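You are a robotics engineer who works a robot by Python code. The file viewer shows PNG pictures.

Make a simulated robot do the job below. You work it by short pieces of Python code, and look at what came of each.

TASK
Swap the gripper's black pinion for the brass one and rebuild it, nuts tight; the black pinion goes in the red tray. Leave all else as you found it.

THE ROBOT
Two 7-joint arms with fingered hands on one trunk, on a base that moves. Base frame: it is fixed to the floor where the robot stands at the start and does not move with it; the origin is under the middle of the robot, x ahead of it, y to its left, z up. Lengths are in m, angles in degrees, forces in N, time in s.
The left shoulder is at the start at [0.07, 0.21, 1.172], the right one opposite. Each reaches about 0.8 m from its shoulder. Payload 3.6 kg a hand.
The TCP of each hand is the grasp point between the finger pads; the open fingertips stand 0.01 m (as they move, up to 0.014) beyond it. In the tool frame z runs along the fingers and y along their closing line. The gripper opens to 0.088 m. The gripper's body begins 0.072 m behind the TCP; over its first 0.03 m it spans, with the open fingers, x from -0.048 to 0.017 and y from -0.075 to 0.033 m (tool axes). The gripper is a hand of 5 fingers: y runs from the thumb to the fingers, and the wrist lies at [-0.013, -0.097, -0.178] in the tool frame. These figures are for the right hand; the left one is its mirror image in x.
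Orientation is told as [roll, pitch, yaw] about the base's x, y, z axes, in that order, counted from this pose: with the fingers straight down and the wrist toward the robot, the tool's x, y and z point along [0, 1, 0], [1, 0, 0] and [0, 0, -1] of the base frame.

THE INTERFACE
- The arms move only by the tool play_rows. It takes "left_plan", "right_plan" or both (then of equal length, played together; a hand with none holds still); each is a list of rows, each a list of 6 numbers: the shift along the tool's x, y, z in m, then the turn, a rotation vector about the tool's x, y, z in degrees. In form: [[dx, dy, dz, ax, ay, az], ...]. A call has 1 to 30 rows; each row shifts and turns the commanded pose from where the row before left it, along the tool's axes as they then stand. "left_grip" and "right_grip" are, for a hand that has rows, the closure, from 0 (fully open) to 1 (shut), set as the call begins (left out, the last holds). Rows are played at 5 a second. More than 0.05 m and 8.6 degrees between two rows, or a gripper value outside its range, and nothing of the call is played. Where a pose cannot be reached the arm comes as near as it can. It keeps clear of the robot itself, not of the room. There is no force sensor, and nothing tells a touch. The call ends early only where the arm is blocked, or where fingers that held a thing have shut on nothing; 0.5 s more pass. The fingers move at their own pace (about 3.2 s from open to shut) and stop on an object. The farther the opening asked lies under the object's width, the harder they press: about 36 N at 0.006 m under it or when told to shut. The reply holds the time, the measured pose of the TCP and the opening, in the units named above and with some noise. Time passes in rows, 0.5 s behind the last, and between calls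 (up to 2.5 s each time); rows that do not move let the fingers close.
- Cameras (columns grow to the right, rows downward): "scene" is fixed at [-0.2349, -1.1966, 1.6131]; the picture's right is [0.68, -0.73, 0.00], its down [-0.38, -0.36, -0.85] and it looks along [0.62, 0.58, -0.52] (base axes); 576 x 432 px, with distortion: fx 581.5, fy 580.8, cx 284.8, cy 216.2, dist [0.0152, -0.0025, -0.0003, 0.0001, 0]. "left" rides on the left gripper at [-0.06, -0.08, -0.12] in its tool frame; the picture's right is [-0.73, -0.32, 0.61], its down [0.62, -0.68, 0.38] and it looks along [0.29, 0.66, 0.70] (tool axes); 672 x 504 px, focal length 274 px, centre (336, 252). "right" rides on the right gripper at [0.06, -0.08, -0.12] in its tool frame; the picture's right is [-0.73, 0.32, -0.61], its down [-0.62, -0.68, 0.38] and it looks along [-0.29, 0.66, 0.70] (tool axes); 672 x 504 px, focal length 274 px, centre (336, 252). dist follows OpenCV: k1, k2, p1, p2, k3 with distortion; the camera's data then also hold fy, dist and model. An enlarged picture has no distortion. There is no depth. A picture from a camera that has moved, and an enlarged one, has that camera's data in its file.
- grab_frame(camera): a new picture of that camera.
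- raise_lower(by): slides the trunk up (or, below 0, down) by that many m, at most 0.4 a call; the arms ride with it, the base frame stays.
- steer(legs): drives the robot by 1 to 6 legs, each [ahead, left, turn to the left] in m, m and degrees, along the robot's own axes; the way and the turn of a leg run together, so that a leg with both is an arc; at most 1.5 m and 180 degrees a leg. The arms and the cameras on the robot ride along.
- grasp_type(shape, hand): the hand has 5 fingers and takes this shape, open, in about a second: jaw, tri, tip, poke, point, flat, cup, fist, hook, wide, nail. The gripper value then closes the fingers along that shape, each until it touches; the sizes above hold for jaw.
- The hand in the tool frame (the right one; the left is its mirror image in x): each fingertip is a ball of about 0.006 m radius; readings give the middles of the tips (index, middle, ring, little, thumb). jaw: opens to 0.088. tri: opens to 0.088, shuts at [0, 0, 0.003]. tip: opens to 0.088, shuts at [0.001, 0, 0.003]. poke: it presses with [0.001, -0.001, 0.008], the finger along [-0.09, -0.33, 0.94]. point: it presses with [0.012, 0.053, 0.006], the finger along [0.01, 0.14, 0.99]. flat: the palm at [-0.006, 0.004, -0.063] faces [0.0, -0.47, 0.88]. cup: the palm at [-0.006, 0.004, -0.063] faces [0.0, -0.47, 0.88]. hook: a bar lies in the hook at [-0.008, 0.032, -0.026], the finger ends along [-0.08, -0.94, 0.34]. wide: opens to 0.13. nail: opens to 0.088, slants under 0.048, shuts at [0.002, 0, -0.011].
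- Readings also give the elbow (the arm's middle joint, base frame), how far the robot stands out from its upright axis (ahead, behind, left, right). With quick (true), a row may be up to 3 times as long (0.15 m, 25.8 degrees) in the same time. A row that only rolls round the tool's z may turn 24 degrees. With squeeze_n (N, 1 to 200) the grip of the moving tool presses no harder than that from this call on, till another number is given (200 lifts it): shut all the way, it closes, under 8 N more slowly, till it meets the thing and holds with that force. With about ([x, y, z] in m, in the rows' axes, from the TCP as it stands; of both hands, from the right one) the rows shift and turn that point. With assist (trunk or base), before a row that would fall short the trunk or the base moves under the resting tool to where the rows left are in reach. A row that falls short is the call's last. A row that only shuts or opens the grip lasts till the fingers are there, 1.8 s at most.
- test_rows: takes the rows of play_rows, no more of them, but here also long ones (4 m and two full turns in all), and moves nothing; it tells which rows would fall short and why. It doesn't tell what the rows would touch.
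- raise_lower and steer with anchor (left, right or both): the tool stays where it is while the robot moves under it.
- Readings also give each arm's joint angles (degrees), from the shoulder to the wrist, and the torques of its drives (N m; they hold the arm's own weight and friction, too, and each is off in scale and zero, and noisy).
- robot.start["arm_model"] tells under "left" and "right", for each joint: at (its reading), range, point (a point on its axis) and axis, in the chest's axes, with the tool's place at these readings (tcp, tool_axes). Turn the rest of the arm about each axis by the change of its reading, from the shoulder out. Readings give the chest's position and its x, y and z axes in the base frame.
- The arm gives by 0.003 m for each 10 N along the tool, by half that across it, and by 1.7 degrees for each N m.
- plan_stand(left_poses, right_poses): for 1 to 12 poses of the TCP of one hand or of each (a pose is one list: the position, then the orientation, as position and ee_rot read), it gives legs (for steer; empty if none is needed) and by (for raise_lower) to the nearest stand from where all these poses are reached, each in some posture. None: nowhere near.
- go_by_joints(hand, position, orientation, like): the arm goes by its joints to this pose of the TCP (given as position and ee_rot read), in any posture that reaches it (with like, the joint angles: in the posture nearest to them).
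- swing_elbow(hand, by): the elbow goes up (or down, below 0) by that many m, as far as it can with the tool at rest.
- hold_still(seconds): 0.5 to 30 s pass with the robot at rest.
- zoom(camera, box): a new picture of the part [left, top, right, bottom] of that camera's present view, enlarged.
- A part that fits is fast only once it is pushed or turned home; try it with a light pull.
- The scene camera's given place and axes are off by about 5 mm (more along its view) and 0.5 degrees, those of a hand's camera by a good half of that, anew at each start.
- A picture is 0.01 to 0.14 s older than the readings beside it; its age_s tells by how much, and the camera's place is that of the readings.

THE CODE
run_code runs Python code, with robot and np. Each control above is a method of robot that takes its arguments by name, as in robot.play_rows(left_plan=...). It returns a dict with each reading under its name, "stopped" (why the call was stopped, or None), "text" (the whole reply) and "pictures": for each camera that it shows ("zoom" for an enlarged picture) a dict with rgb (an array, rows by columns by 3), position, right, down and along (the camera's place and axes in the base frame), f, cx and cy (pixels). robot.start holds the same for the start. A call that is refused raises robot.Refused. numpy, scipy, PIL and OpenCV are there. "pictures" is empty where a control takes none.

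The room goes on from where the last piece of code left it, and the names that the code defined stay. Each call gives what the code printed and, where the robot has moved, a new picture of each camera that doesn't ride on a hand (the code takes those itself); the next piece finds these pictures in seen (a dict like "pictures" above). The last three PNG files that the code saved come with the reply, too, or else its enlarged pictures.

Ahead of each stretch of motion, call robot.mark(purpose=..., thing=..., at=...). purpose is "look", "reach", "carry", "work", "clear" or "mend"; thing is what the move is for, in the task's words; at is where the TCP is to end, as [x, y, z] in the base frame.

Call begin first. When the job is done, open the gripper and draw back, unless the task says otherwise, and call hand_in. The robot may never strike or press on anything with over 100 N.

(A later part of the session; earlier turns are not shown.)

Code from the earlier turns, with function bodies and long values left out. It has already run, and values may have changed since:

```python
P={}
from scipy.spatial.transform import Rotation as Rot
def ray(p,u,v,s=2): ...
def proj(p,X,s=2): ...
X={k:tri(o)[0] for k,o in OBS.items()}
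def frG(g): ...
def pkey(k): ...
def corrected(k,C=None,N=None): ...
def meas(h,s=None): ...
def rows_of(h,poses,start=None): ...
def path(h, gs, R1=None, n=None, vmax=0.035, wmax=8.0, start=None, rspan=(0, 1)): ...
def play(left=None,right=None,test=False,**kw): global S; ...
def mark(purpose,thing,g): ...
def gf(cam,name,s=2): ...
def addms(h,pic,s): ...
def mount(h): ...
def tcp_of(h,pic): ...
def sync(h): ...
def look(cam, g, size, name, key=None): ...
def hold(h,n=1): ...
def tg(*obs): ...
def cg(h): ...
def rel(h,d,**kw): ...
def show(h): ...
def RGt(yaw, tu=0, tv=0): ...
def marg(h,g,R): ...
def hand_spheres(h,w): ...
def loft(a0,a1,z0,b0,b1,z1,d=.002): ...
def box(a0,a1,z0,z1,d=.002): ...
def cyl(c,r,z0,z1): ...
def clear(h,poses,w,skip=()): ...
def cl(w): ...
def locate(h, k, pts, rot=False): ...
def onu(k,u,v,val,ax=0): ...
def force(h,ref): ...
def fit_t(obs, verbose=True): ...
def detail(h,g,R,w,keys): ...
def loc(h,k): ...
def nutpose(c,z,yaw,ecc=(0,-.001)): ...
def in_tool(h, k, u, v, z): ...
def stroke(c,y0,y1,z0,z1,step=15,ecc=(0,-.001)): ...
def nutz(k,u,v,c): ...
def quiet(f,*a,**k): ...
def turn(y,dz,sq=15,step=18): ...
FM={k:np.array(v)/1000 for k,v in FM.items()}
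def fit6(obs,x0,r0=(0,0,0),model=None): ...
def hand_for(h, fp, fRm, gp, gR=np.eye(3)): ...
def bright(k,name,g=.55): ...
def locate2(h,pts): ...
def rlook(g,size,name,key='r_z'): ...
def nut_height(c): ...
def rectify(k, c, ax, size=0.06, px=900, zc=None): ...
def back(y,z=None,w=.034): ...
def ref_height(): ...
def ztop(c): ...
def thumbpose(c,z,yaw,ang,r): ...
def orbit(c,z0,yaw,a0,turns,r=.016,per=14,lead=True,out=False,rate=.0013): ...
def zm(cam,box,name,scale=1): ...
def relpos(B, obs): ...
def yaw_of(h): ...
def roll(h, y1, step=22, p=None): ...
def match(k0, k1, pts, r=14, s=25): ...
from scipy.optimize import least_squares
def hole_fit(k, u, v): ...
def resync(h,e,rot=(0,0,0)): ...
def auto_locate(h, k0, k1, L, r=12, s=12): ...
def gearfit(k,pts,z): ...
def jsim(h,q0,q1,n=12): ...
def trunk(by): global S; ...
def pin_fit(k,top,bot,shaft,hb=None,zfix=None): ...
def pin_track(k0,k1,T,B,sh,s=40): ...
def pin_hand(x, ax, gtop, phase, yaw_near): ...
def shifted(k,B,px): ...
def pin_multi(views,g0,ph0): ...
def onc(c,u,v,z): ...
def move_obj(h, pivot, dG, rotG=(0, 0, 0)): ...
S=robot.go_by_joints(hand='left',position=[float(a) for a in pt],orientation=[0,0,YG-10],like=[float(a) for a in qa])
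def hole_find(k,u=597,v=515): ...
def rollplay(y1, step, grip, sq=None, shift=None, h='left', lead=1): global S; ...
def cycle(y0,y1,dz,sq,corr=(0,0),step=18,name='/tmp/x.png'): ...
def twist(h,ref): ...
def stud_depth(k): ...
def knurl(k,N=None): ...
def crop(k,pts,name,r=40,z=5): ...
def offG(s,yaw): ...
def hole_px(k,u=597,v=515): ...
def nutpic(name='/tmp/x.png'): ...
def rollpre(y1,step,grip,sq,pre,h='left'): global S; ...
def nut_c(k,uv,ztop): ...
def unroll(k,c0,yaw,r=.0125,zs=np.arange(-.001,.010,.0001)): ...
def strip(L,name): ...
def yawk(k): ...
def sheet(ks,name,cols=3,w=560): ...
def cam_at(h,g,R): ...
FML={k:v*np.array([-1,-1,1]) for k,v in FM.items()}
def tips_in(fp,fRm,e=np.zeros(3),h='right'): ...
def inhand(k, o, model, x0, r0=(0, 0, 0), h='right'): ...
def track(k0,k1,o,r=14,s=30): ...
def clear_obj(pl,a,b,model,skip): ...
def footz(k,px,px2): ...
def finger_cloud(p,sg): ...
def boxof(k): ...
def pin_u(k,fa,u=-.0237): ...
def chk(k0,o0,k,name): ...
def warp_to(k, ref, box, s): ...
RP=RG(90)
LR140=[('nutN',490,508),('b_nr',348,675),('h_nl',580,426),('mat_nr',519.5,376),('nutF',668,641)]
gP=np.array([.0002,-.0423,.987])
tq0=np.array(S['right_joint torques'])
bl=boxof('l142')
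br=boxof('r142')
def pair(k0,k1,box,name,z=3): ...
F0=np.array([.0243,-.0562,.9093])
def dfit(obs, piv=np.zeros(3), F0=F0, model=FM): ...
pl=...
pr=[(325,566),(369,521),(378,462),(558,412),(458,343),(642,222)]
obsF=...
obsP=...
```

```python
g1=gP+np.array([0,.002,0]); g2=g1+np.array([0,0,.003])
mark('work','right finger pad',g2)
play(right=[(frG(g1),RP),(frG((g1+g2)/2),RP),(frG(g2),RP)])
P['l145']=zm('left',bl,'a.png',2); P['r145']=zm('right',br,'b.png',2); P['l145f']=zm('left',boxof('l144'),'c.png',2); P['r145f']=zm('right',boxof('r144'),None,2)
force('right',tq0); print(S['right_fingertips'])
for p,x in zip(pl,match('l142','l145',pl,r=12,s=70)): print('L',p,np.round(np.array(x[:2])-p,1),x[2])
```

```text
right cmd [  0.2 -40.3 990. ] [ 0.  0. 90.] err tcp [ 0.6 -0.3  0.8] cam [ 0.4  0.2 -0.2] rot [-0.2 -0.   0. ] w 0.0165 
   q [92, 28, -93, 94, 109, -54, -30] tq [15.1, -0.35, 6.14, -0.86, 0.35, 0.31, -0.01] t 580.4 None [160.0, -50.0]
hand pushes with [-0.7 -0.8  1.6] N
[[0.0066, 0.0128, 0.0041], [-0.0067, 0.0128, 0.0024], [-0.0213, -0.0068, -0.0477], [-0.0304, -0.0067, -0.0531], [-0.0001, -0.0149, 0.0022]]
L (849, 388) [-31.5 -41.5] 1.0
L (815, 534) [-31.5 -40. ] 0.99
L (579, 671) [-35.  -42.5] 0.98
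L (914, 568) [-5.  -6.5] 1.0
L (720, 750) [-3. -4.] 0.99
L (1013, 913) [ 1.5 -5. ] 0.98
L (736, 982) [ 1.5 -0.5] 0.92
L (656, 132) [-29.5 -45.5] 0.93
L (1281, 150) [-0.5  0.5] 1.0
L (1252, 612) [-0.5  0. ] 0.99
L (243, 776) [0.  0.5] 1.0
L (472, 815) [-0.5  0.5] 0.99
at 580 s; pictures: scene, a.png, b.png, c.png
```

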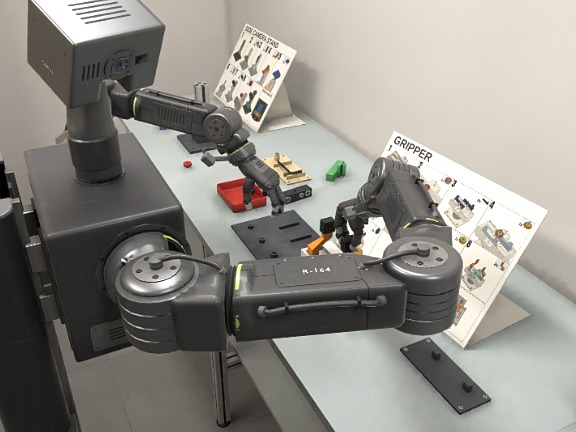

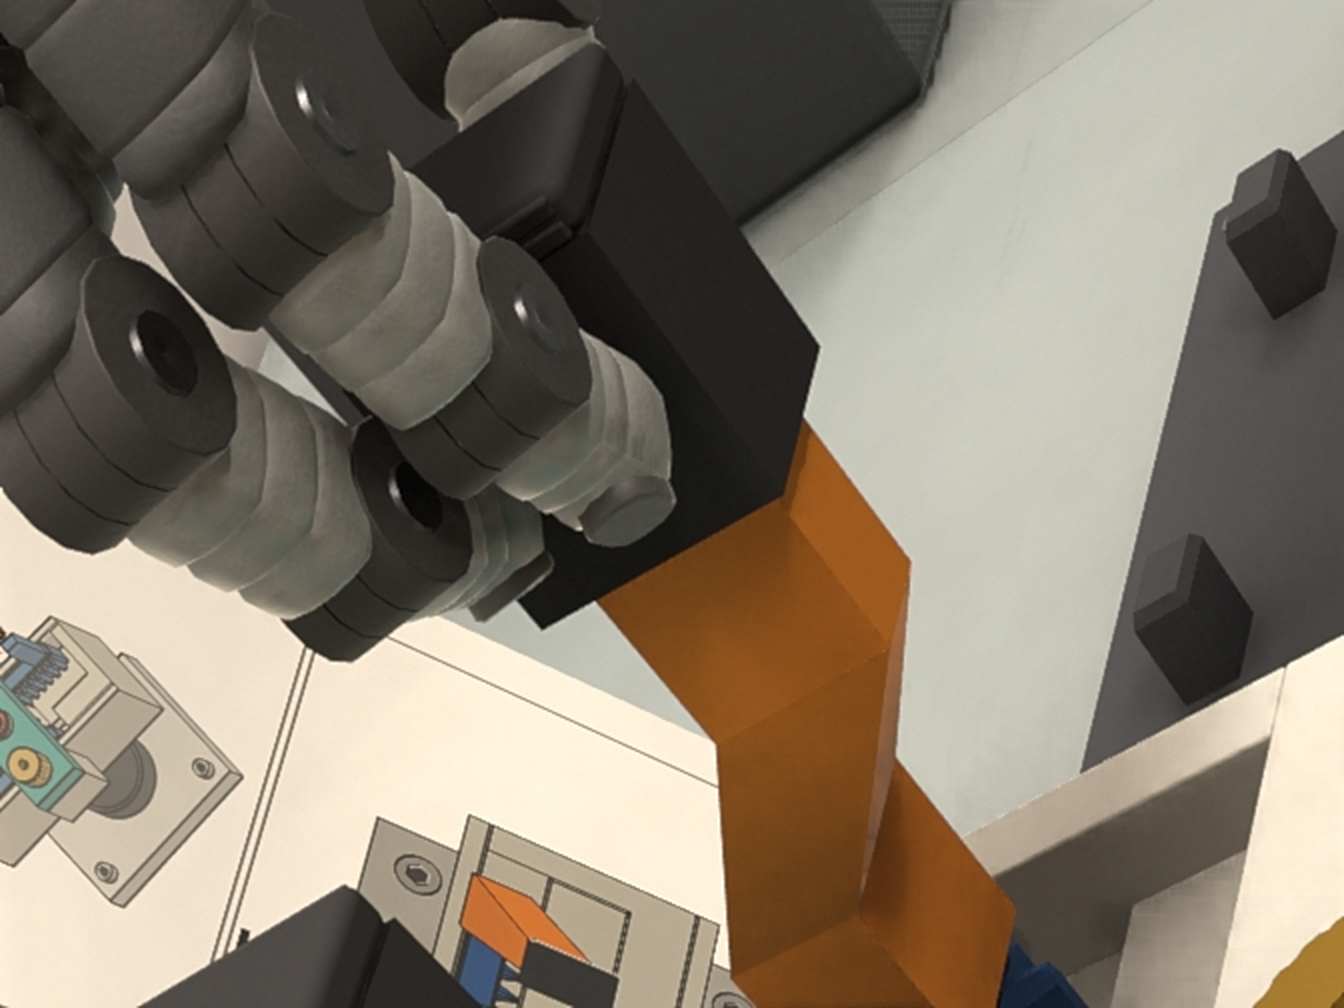

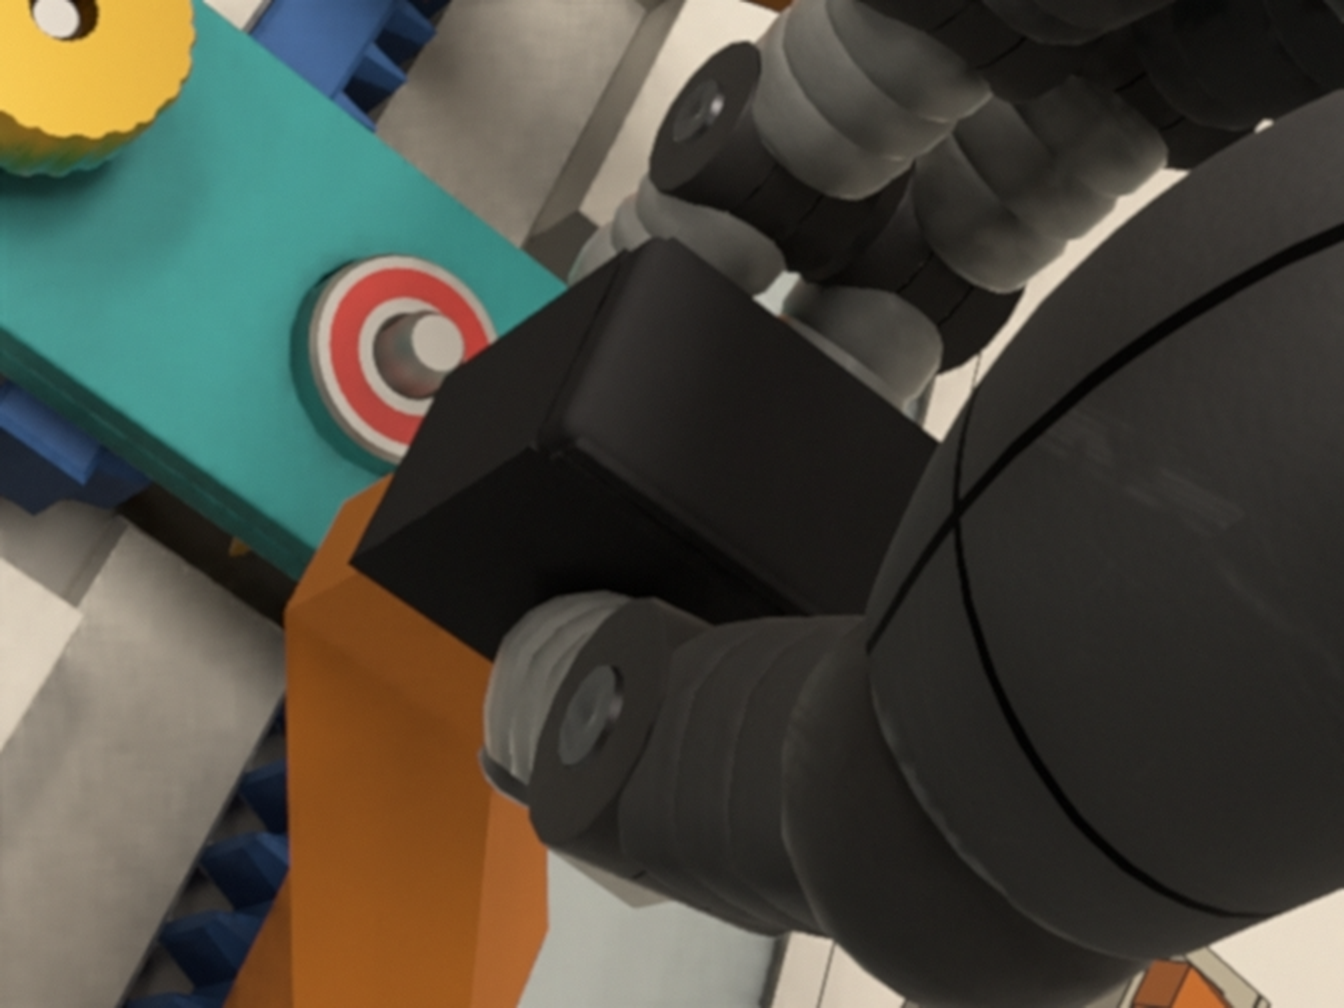

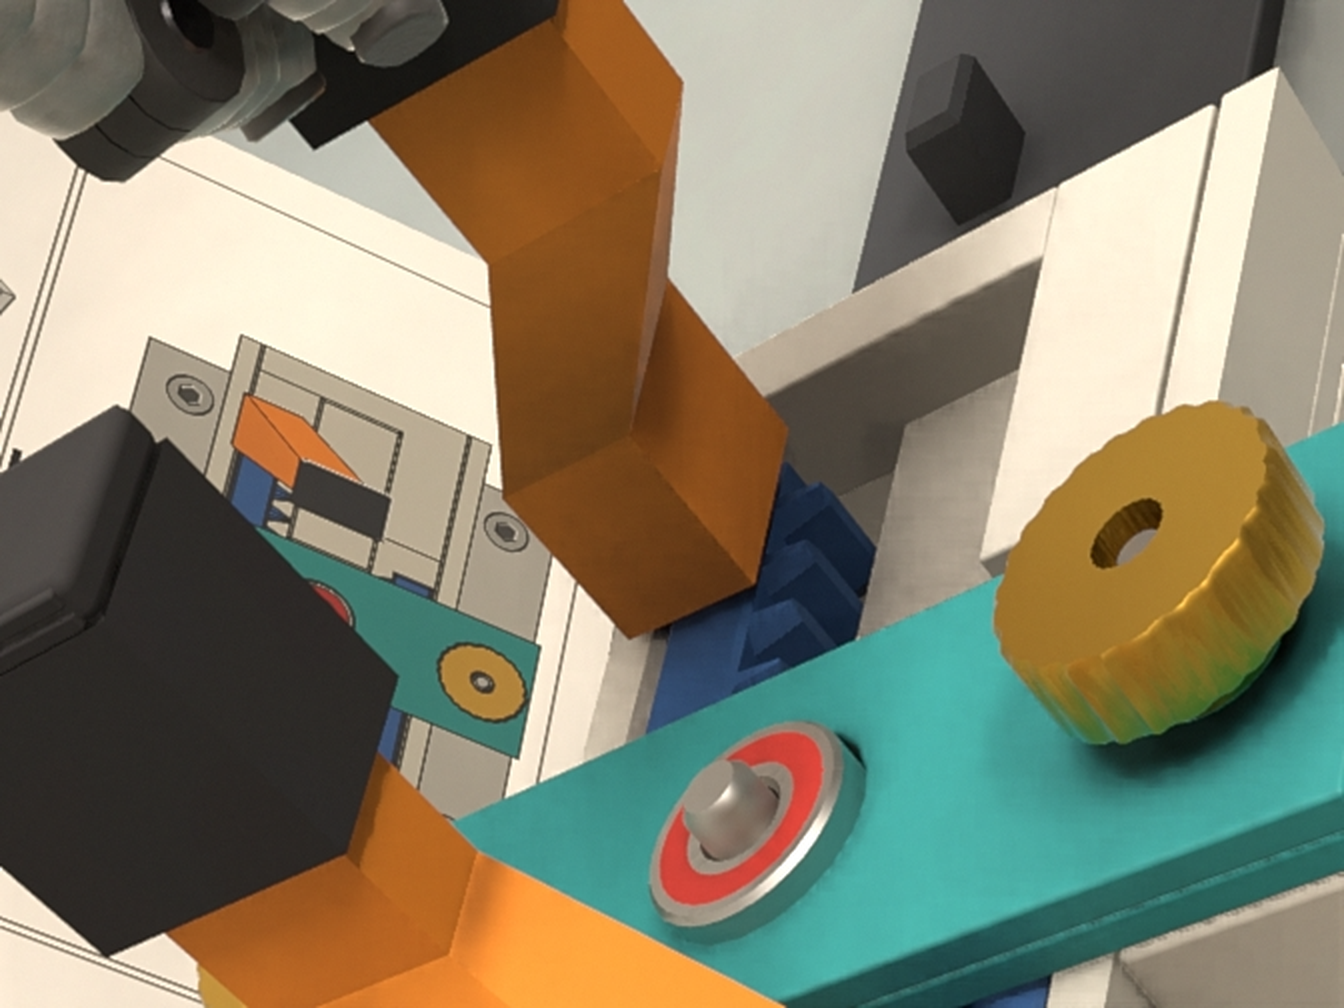

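```python
g3=g2+np.array([-.0002,.0006,.024])
mark('mend','right finger pad',g3)
play(right=path('right',[g3],RP,n=5),right_grip=1,squeeze_n=7)
look('left',np.array([0,-.043,.99]),.07,'a.png','l146'); P['r146']=zm('right',br,'b.png',2); P['l146f']=zm('left',boxof('l144'),'c.png',2)
force('right',tq0); print(S['right_fingertips']); tq1=np.array(S['right_joint torques'])
```

```text
right cmd [   0.   -39.7 1014. ] [ 0.  0. 90.] err tcp [-0.3  0.2  1.2] cam [-0.3  0.5  0.5] rot [-0.2 -0.   0. ] w 0.0128 
   q [94, 28, -92, 94, 110, -57, -29] tq [15.04, 0.06, 6.13, -0.48, 0.31, 0.28, -0.02] t 581.8 None [150.0, -50.0]
hand pushes with [-0.8 -0.9  1.4] N
[[0.008, 0.0118, 0.0026], [-0.0067, 0.0119, 0.0027], [-0.0213, -0.0052, -0.054], [-0.0303, -0.0058, -0.0575], [-0.0002, -0.0131, 0.0023]]
at 582 s; pictures: scene, a.png, b.png, c.png
```

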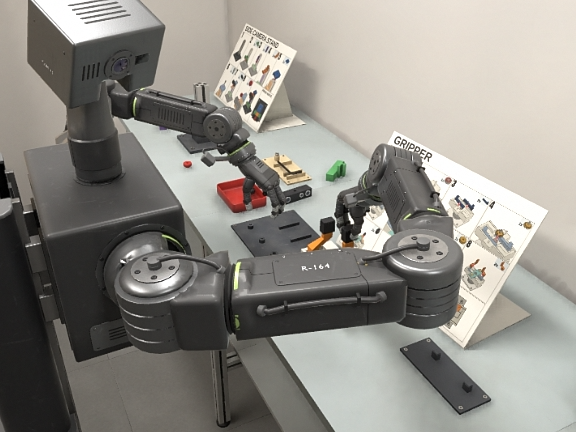

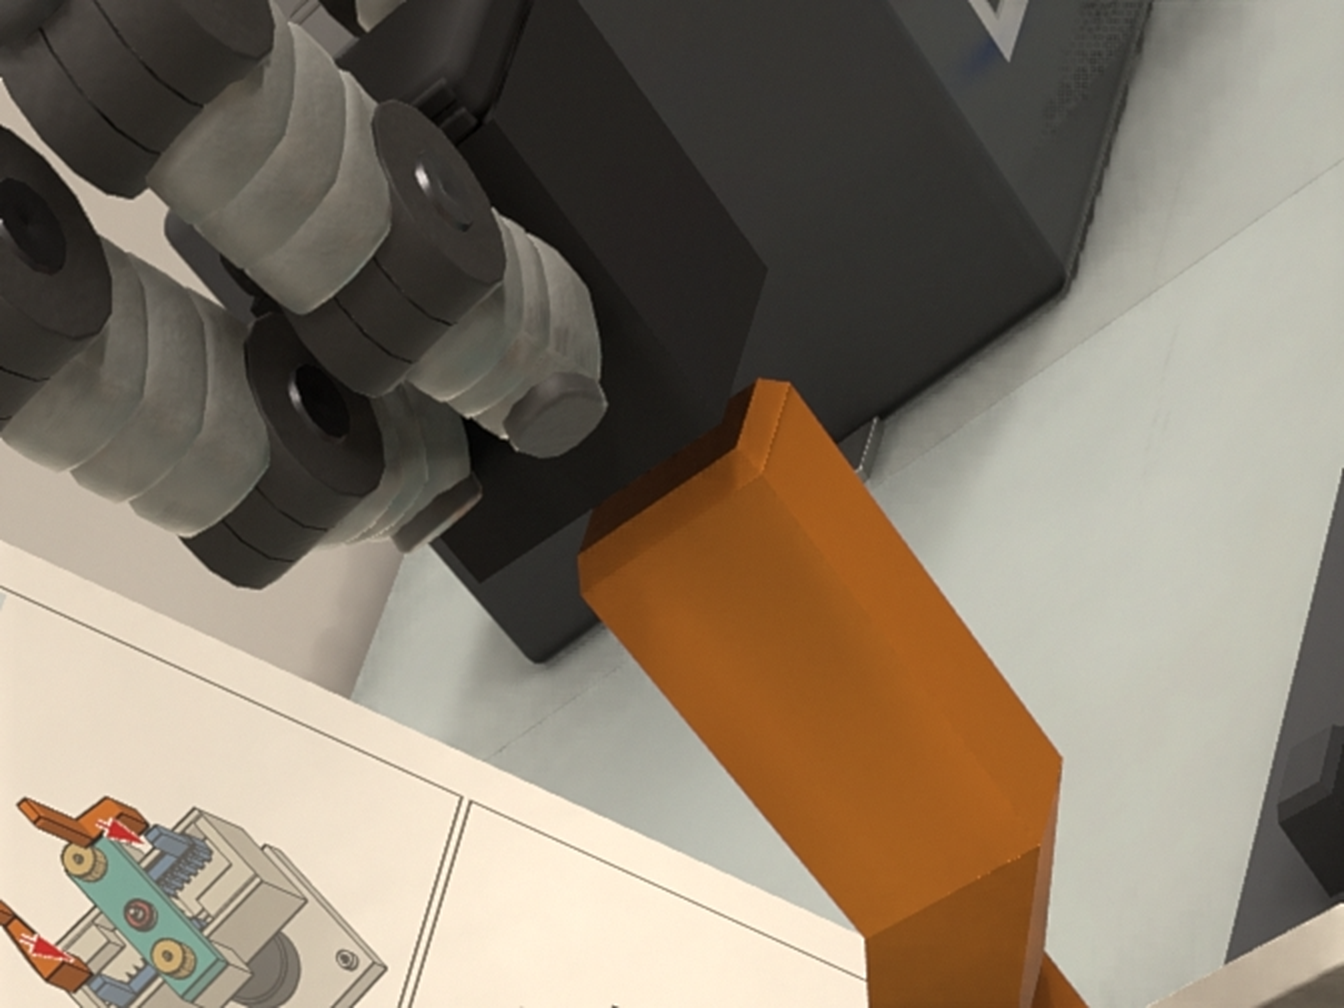

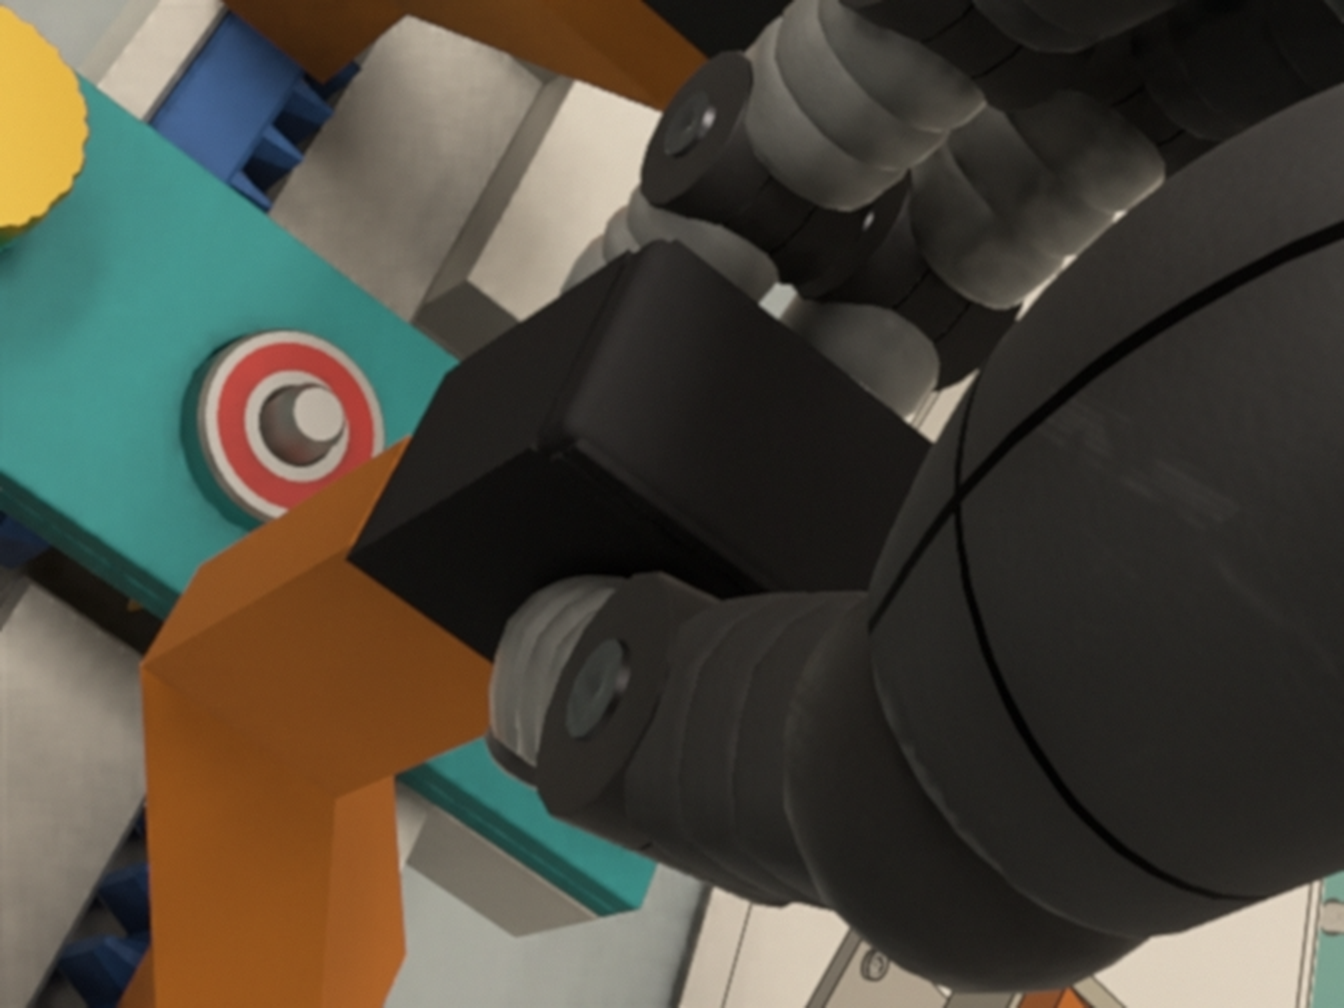

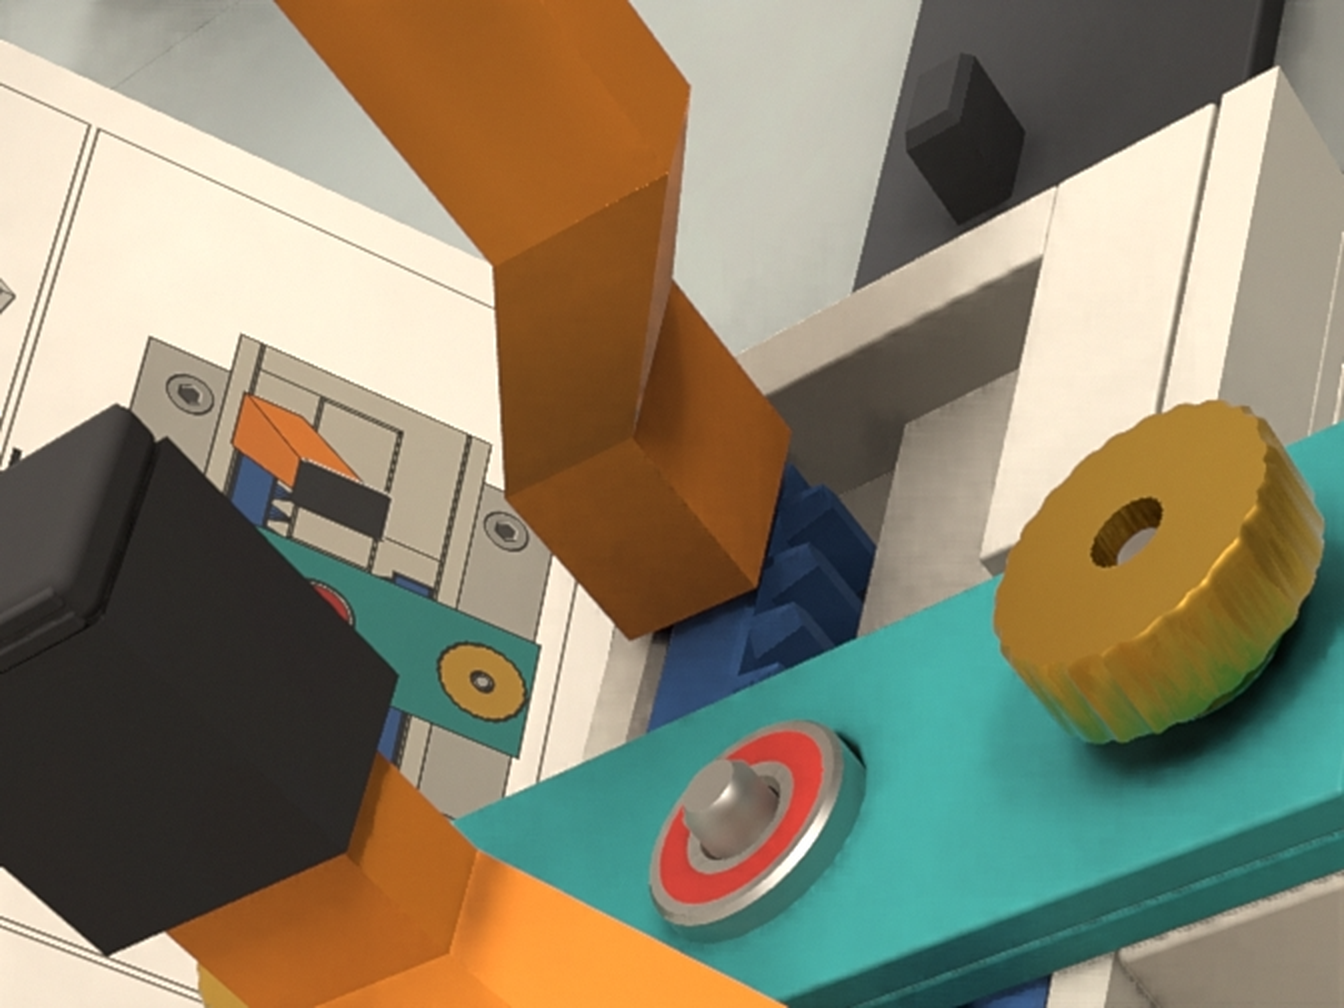

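```python
oN=[('l146','n--',1061,759),('l146','n++',866,937),('r146','n--',140,666),('r146','n+-',335,798),('r146','n-+',199,569),('l146f','f++0',630,640),('l146f','f-+0',756,589),('l146f','f--0',790,432),('l146f','f-+1',633,438),('l146f','f++1',507,498),('r146','f++1',406,950)]
oP=[('l146','p--0',766,268),('l146','p++0',482,582),('r146','p--0',347,557),('r146','p-+0',445,373),('r146','p--1',537,447),('l146','p-+1',492,122)]
pN,RN=fit6(oN,F0); pP,RPd=fit6(oP,F0+[0,0,.027])
c0=np.array([-.0242,.0129,.0604])
print('tenon top',np.round((pN+RN@(c0+[0,0,.0248]))*1000,1),'pad mouth',np.round((pP+RPd@c0)*1000,1))
```

```text
pos [ 23.  -55.7 911.2] rot [-1.9 -1.3 -0.5] res [0.3 0.6 0.3 0.3 0.5 0.2 0.2 0.1 0.3 0.2 1.1]
pos [ 24.1 -55.9 938.6] rot [-1.5 -1.6 -0.9] res [0.4 0.1 0.4 0.3 0.2 1.2]
tenon top [ -3.1 -39.7 995.3] pad mouth [ -1.6 -41.  997.9]
at 582 s; pictures: none, as the robot has not moved
```

```python
P['r147']=gf('right','a.png'); P['l147']=gf('left','b.png')
print(pkey('r147'),pkey('r146'),pkey('l147'),pkey('l146'))
e=auto_locate('right','r140','r147',LR140)
for n in X: 
    u,v=proj(corrected('l147'),X[n])
    if 0<u<1344 and 0<v<1008: print(n,round(u),round(v),end='; ')
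```

```text
('r', np.float64(0.4468), np.float64(-0.7055), np.float64(1.1351), np.float64(0.5011), np.float64(0.512), np.float64(-0.6977)) ('r', np.float64(0.4468), np.float64(-0.7055), np.float64(1.1351), np.float64(0.5011), np.float64(0.512), np.float64(-0.6977)) ('l', np.float64(0.4533), np.float64(-0.3549), np.float64(1.0836), np.float64(0.4706), np.float64(-0.5435), np.float64(-0.6951)) ('l', np.float64(0.4533), np.float64(-0.3549), np.float64(1.0836), np.float64(0.4706), np.float64(-0.5435), np.float64(-0.6951))
[('nutN', 482.5, 514.5), ('b_nr', 343.5, 677.5), ('h_nl', 573.0, 431.5), ('mat_nr', 515.0, 380.5)]
seen err [ 0.6 -0.9  0.2] res [0.39 0.36 0.78 0.57]
mat_nr 865 635; mat_fl 535 974; mat_fr 617 616; peg2 767 849; bp_top 760 677; nutN 740 239; shaft 672 283; cov_nl 774 284; cov_nr 785 219; cov_fr 609 302; b_nl 811 439; b_nr 830 285; h_nl 717 420; h_nr 766 162; h_fr 667 216; fL_a 690 362; fL_b 698 325; fL_c 721 351; fR_b 666 198; fR_c 686 224; fR_d 645 210; padL_a 609 292; padL_b 617 264; padL_c 578 282; padR_a 649 156; padR_b 655 133; fp_fl 694 222; fp_nl 746 196; fp_fr 722 107; fp_nr 770 76; t1_b 721 184; t2_b 736 119; t1_c 723 173; t2_c 738 110; nutF 601 301; h_fl 606 444; studN 743 243; studF 604 303;
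at 582 s; pictures: a.png, b.png
```

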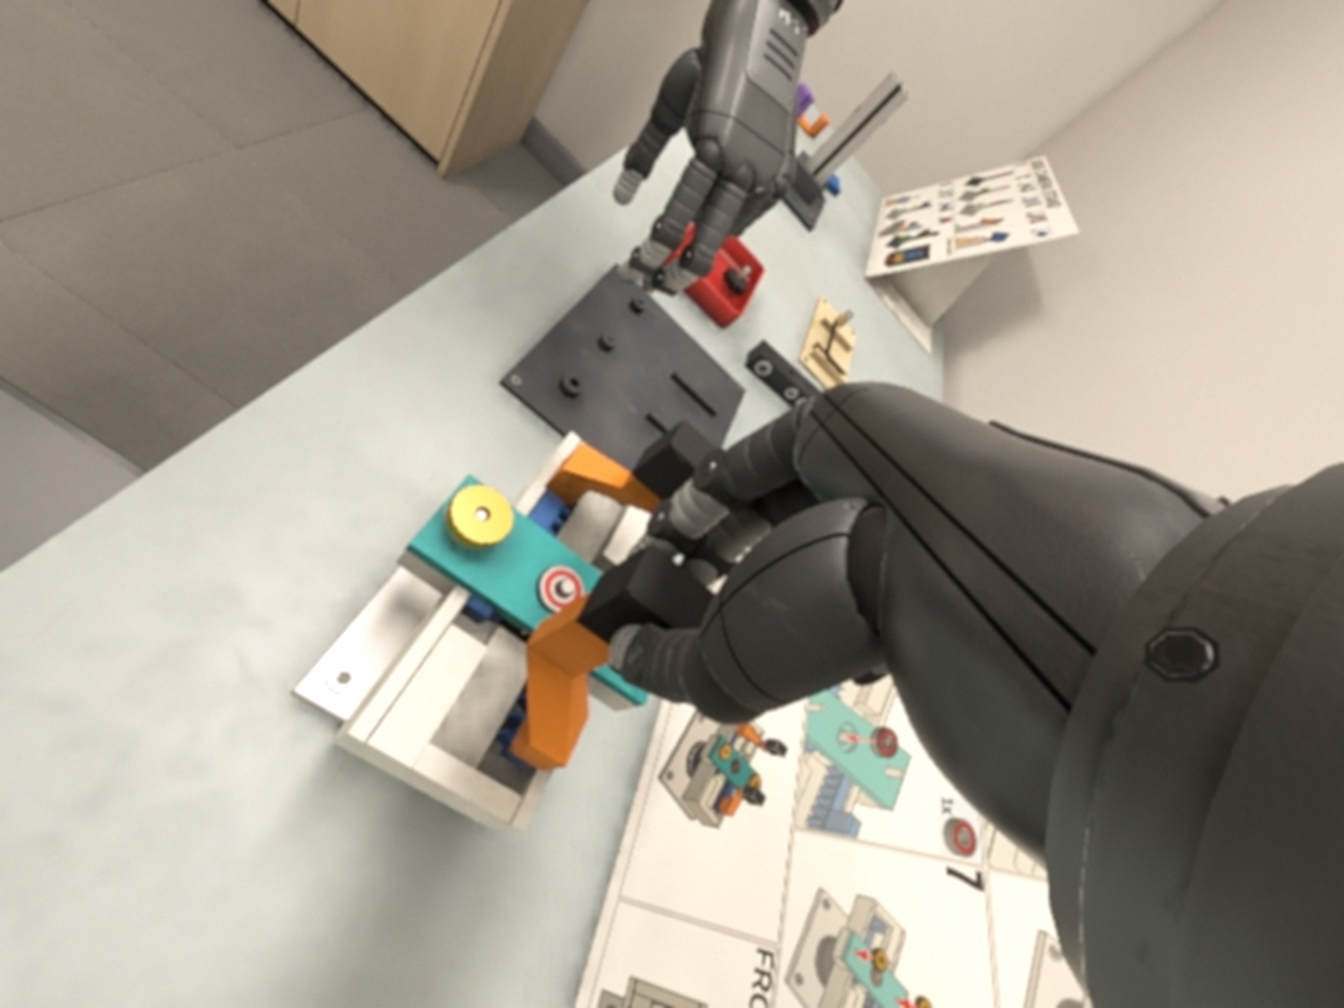

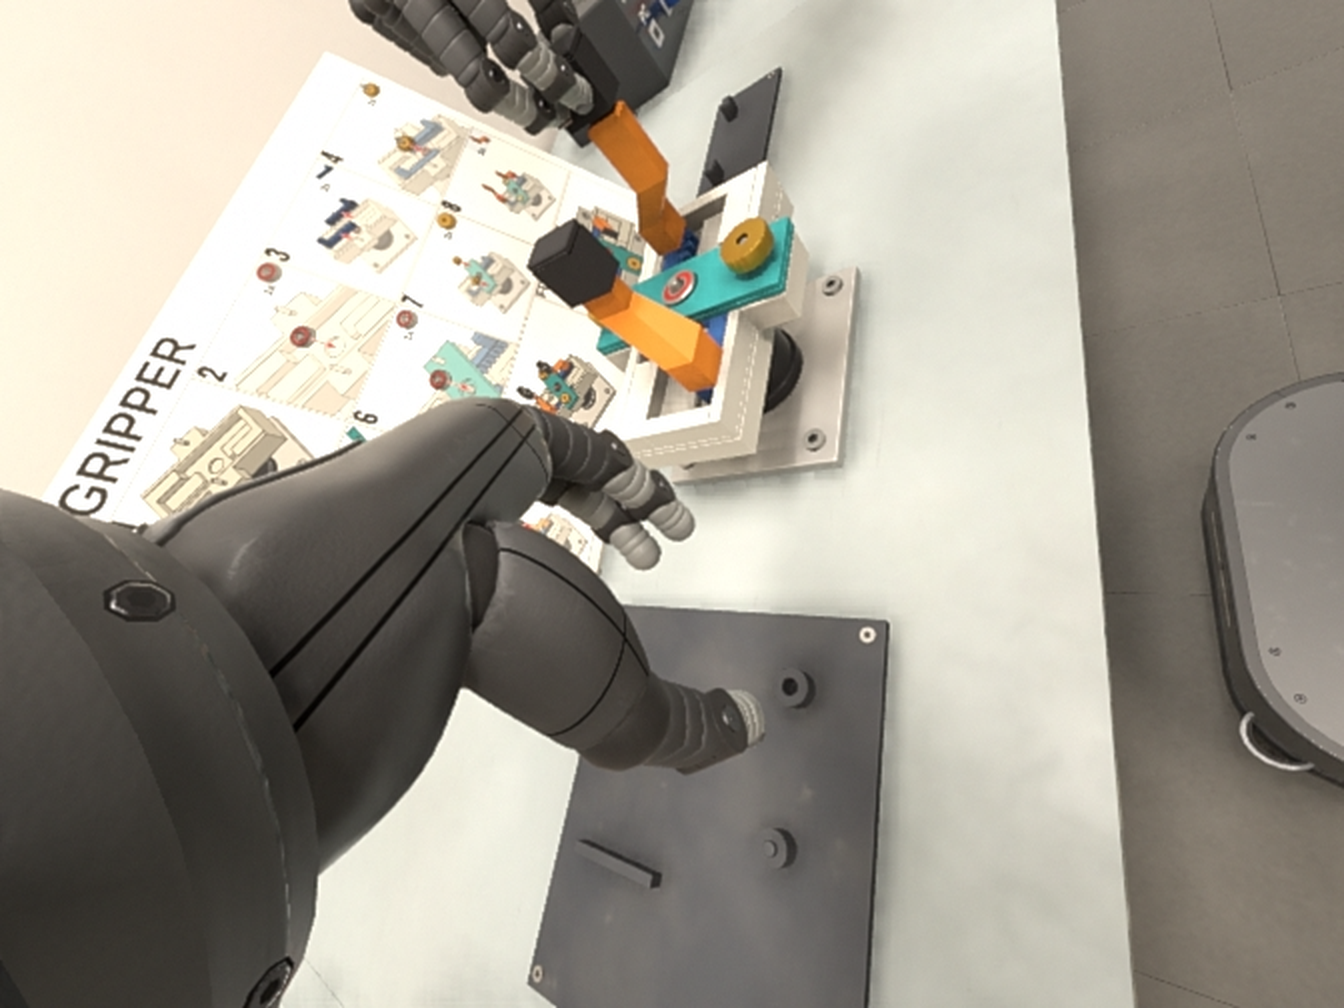

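```python
LMl=[('l147','mat_nr',867.5,635),('l147','mat_fl',537.5,973.5),('l147','peg2',769.5,849),('l147','b_nl',814,439),('l147','b_nr',832,285),('l146f','nutN',1127,532),('l146f','shaft',707,786)]
LMr=[('r147','nutN',482.5,514.5),('r147','b_nr',343.5,677.5),('r147','h_nl',573,431.5),('r147','mat_nr',515,380.5),('r146','shaft',318,414)]
FM2=dict(FM)
def bundle(oN,oP,oT,LM,kl,kr,dz=.027):
    def f(x):
        N={pkey(kl):x[0:6],pkey(kr):x[6:12]}; r=[]
        def add(k,Xw,u,v,w=1):
            o,d=ray(corrected(k,N=N),u,v); r.extend(w*1000*(np.eye(3)-np.outer(d,d))@(Xw-o))
        for k,n,u,v in LM: add(k,X[n],u,v,.5)
        Rn=Rot.from_rotvec(x[15:18]); Rp=Rot.from_rotvec(x[21:24])
        for k,n,u,v in oN: add(k,frG(x[12:15]+Rn.apply(FM[n])),u,v)
        for k,n,u,v in oT: add(k,frG(x[12:15]+Rn.apply(FM[n]+[0,0,x[24]])),u,v)
        for k,n,u,v in oP: add(k,frG(x[18:21]+Rp.apply(FM[n])),u,v)
        for i in (0,6): r.extend(x[i:i+3]*1000*.15); r.extend(np.degrees(x[i+3:i+6])*1.0)
        r.append((x[24]-.036)*10)
        return np.array(r)
    s=least_squares(f,np.r_[np.zeros(12),F0,0,0,0,F0+[0,0,dz],0,0,0,.036],loss='soft_l1',f_scale=.2,x_scale=1e-3); x=s.x
    print('cams',np.round(x[:12]*np.tile([1e3]*3+[57.3]*3,2),2)); print('finger',np.round(x[12:15]*1000,1),np.round(np.degrees(x[15:18]),1),'tenon',round(x[24]*1000,1)); print('pad rot',np.round(np.degrees(x[21:24]),1))
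    Rn=Rot.from_rotvec(x[15:18]); Rp=Rot.from_rotvec(x[21:24])
    print('pad mouth vs seat',np.round((Rn.inv().apply(x[18:21]+Rp.apply(c0)-x[12:15])-c0)*1000,2),'abs',np.round((x[18:21]+Rp.apply(c0))*1000,1)); print('res',np.round(np.linalg.norm(s.fun[:-13].reshape(-1,3),axis=1),1)); return x
oT=[('l146','n--',789,382),('l146','n-+',762,477),('l146','n++',580,592)]
xb=bundle(oN[:-1],oP[:-1],oT,LMl+LMr,'l147','r147')
```

```text
cams [-0.18 -0.3   0.32 -0.07 -0.14  0.04  0.02  1.23 -0.84 -0.07  0.02 -0.  ]
finger [ 24.7 -56.7 910.6] [-1.6 -1.9 -0.7] tenon 36.1
pad rot [-0.9 -1.9  0. ]
pad mouth vs seat [ 1.68 -0.9  27.97] abs [ -0.5 -41.8 997.8]
res [0.  0.1 0.1 0.2 0.3 0.  0.4 0.2 0.1 0.4 0.3 0.2 0.2 0.2 0.1 0.1 0.3 0.2 0.2 0.1 0.1 0.  0.1 0.1 0.1 0.2 0.2 0.  0.1 0.1]
at 582 s; pictures: none, as the robot has not moved
```

```python
look('right',np.array([0.02,-.056,.92]),.08,'a.png','r148')
look('right',np.array([-0.015,.05,.945]),.1,'b.png','r148L')
look('left',np.array([-0.012,.047,.955]),.13,'c.png','l148L')
print(FML)
```

```text
{'f++1': array([-0.008 , -0.0101,  0.0204]), 'f+-1': array([-0.008 ,  0.0101,  0.0204]), 'f--1': array([0.008 , 0.0101, 0.0204]), 'f-+1': array([ 0.008 , -0.0101,  0.0204]), 'f++0': array([-0.008 , -0.0101,  0.    ]), 'f+-0': array([-0.008 ,  0.0101,  0.    ]), 'f--0': array([0.008 , 0.0101, 0.    ]), 'f-+0': array([ 0.008 , -0.0101,  0.    ]), 'n--': array([ 0.0342, -0.0078,  0.0465]), 'n+-': array([ 0.0142, -0.0078,  0.0465]), 'n-+': array([ 0.0342, -0.018 ,  0.0465]), 'n++': array([ 0.0142, -0.018 ,  0.0465]), 'p--0': array([ 0.0372, -0.0048,  0.0604]), 'p+-0': array([ 0.0112, -0.0048,  0.0604]), 'p-+0': array([ 0.0372, -0.021 ,  0.0604]), 'p++0': array([ 0.0112, -0.021 ,  0.0604]), 'p--1': array([ 0.0372, -0.0048,  0.0852]), 'p+-1':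 array([ 0.0112, -0.0048,  0.0852]), 'p-+1': array([ 0.0372, -0.021 ,  0.0852]), 'p++1': array([ 0.0112, -0.021 ,  0.0852])}
at 582 s; pictures: a.png, b.png, c.png
```

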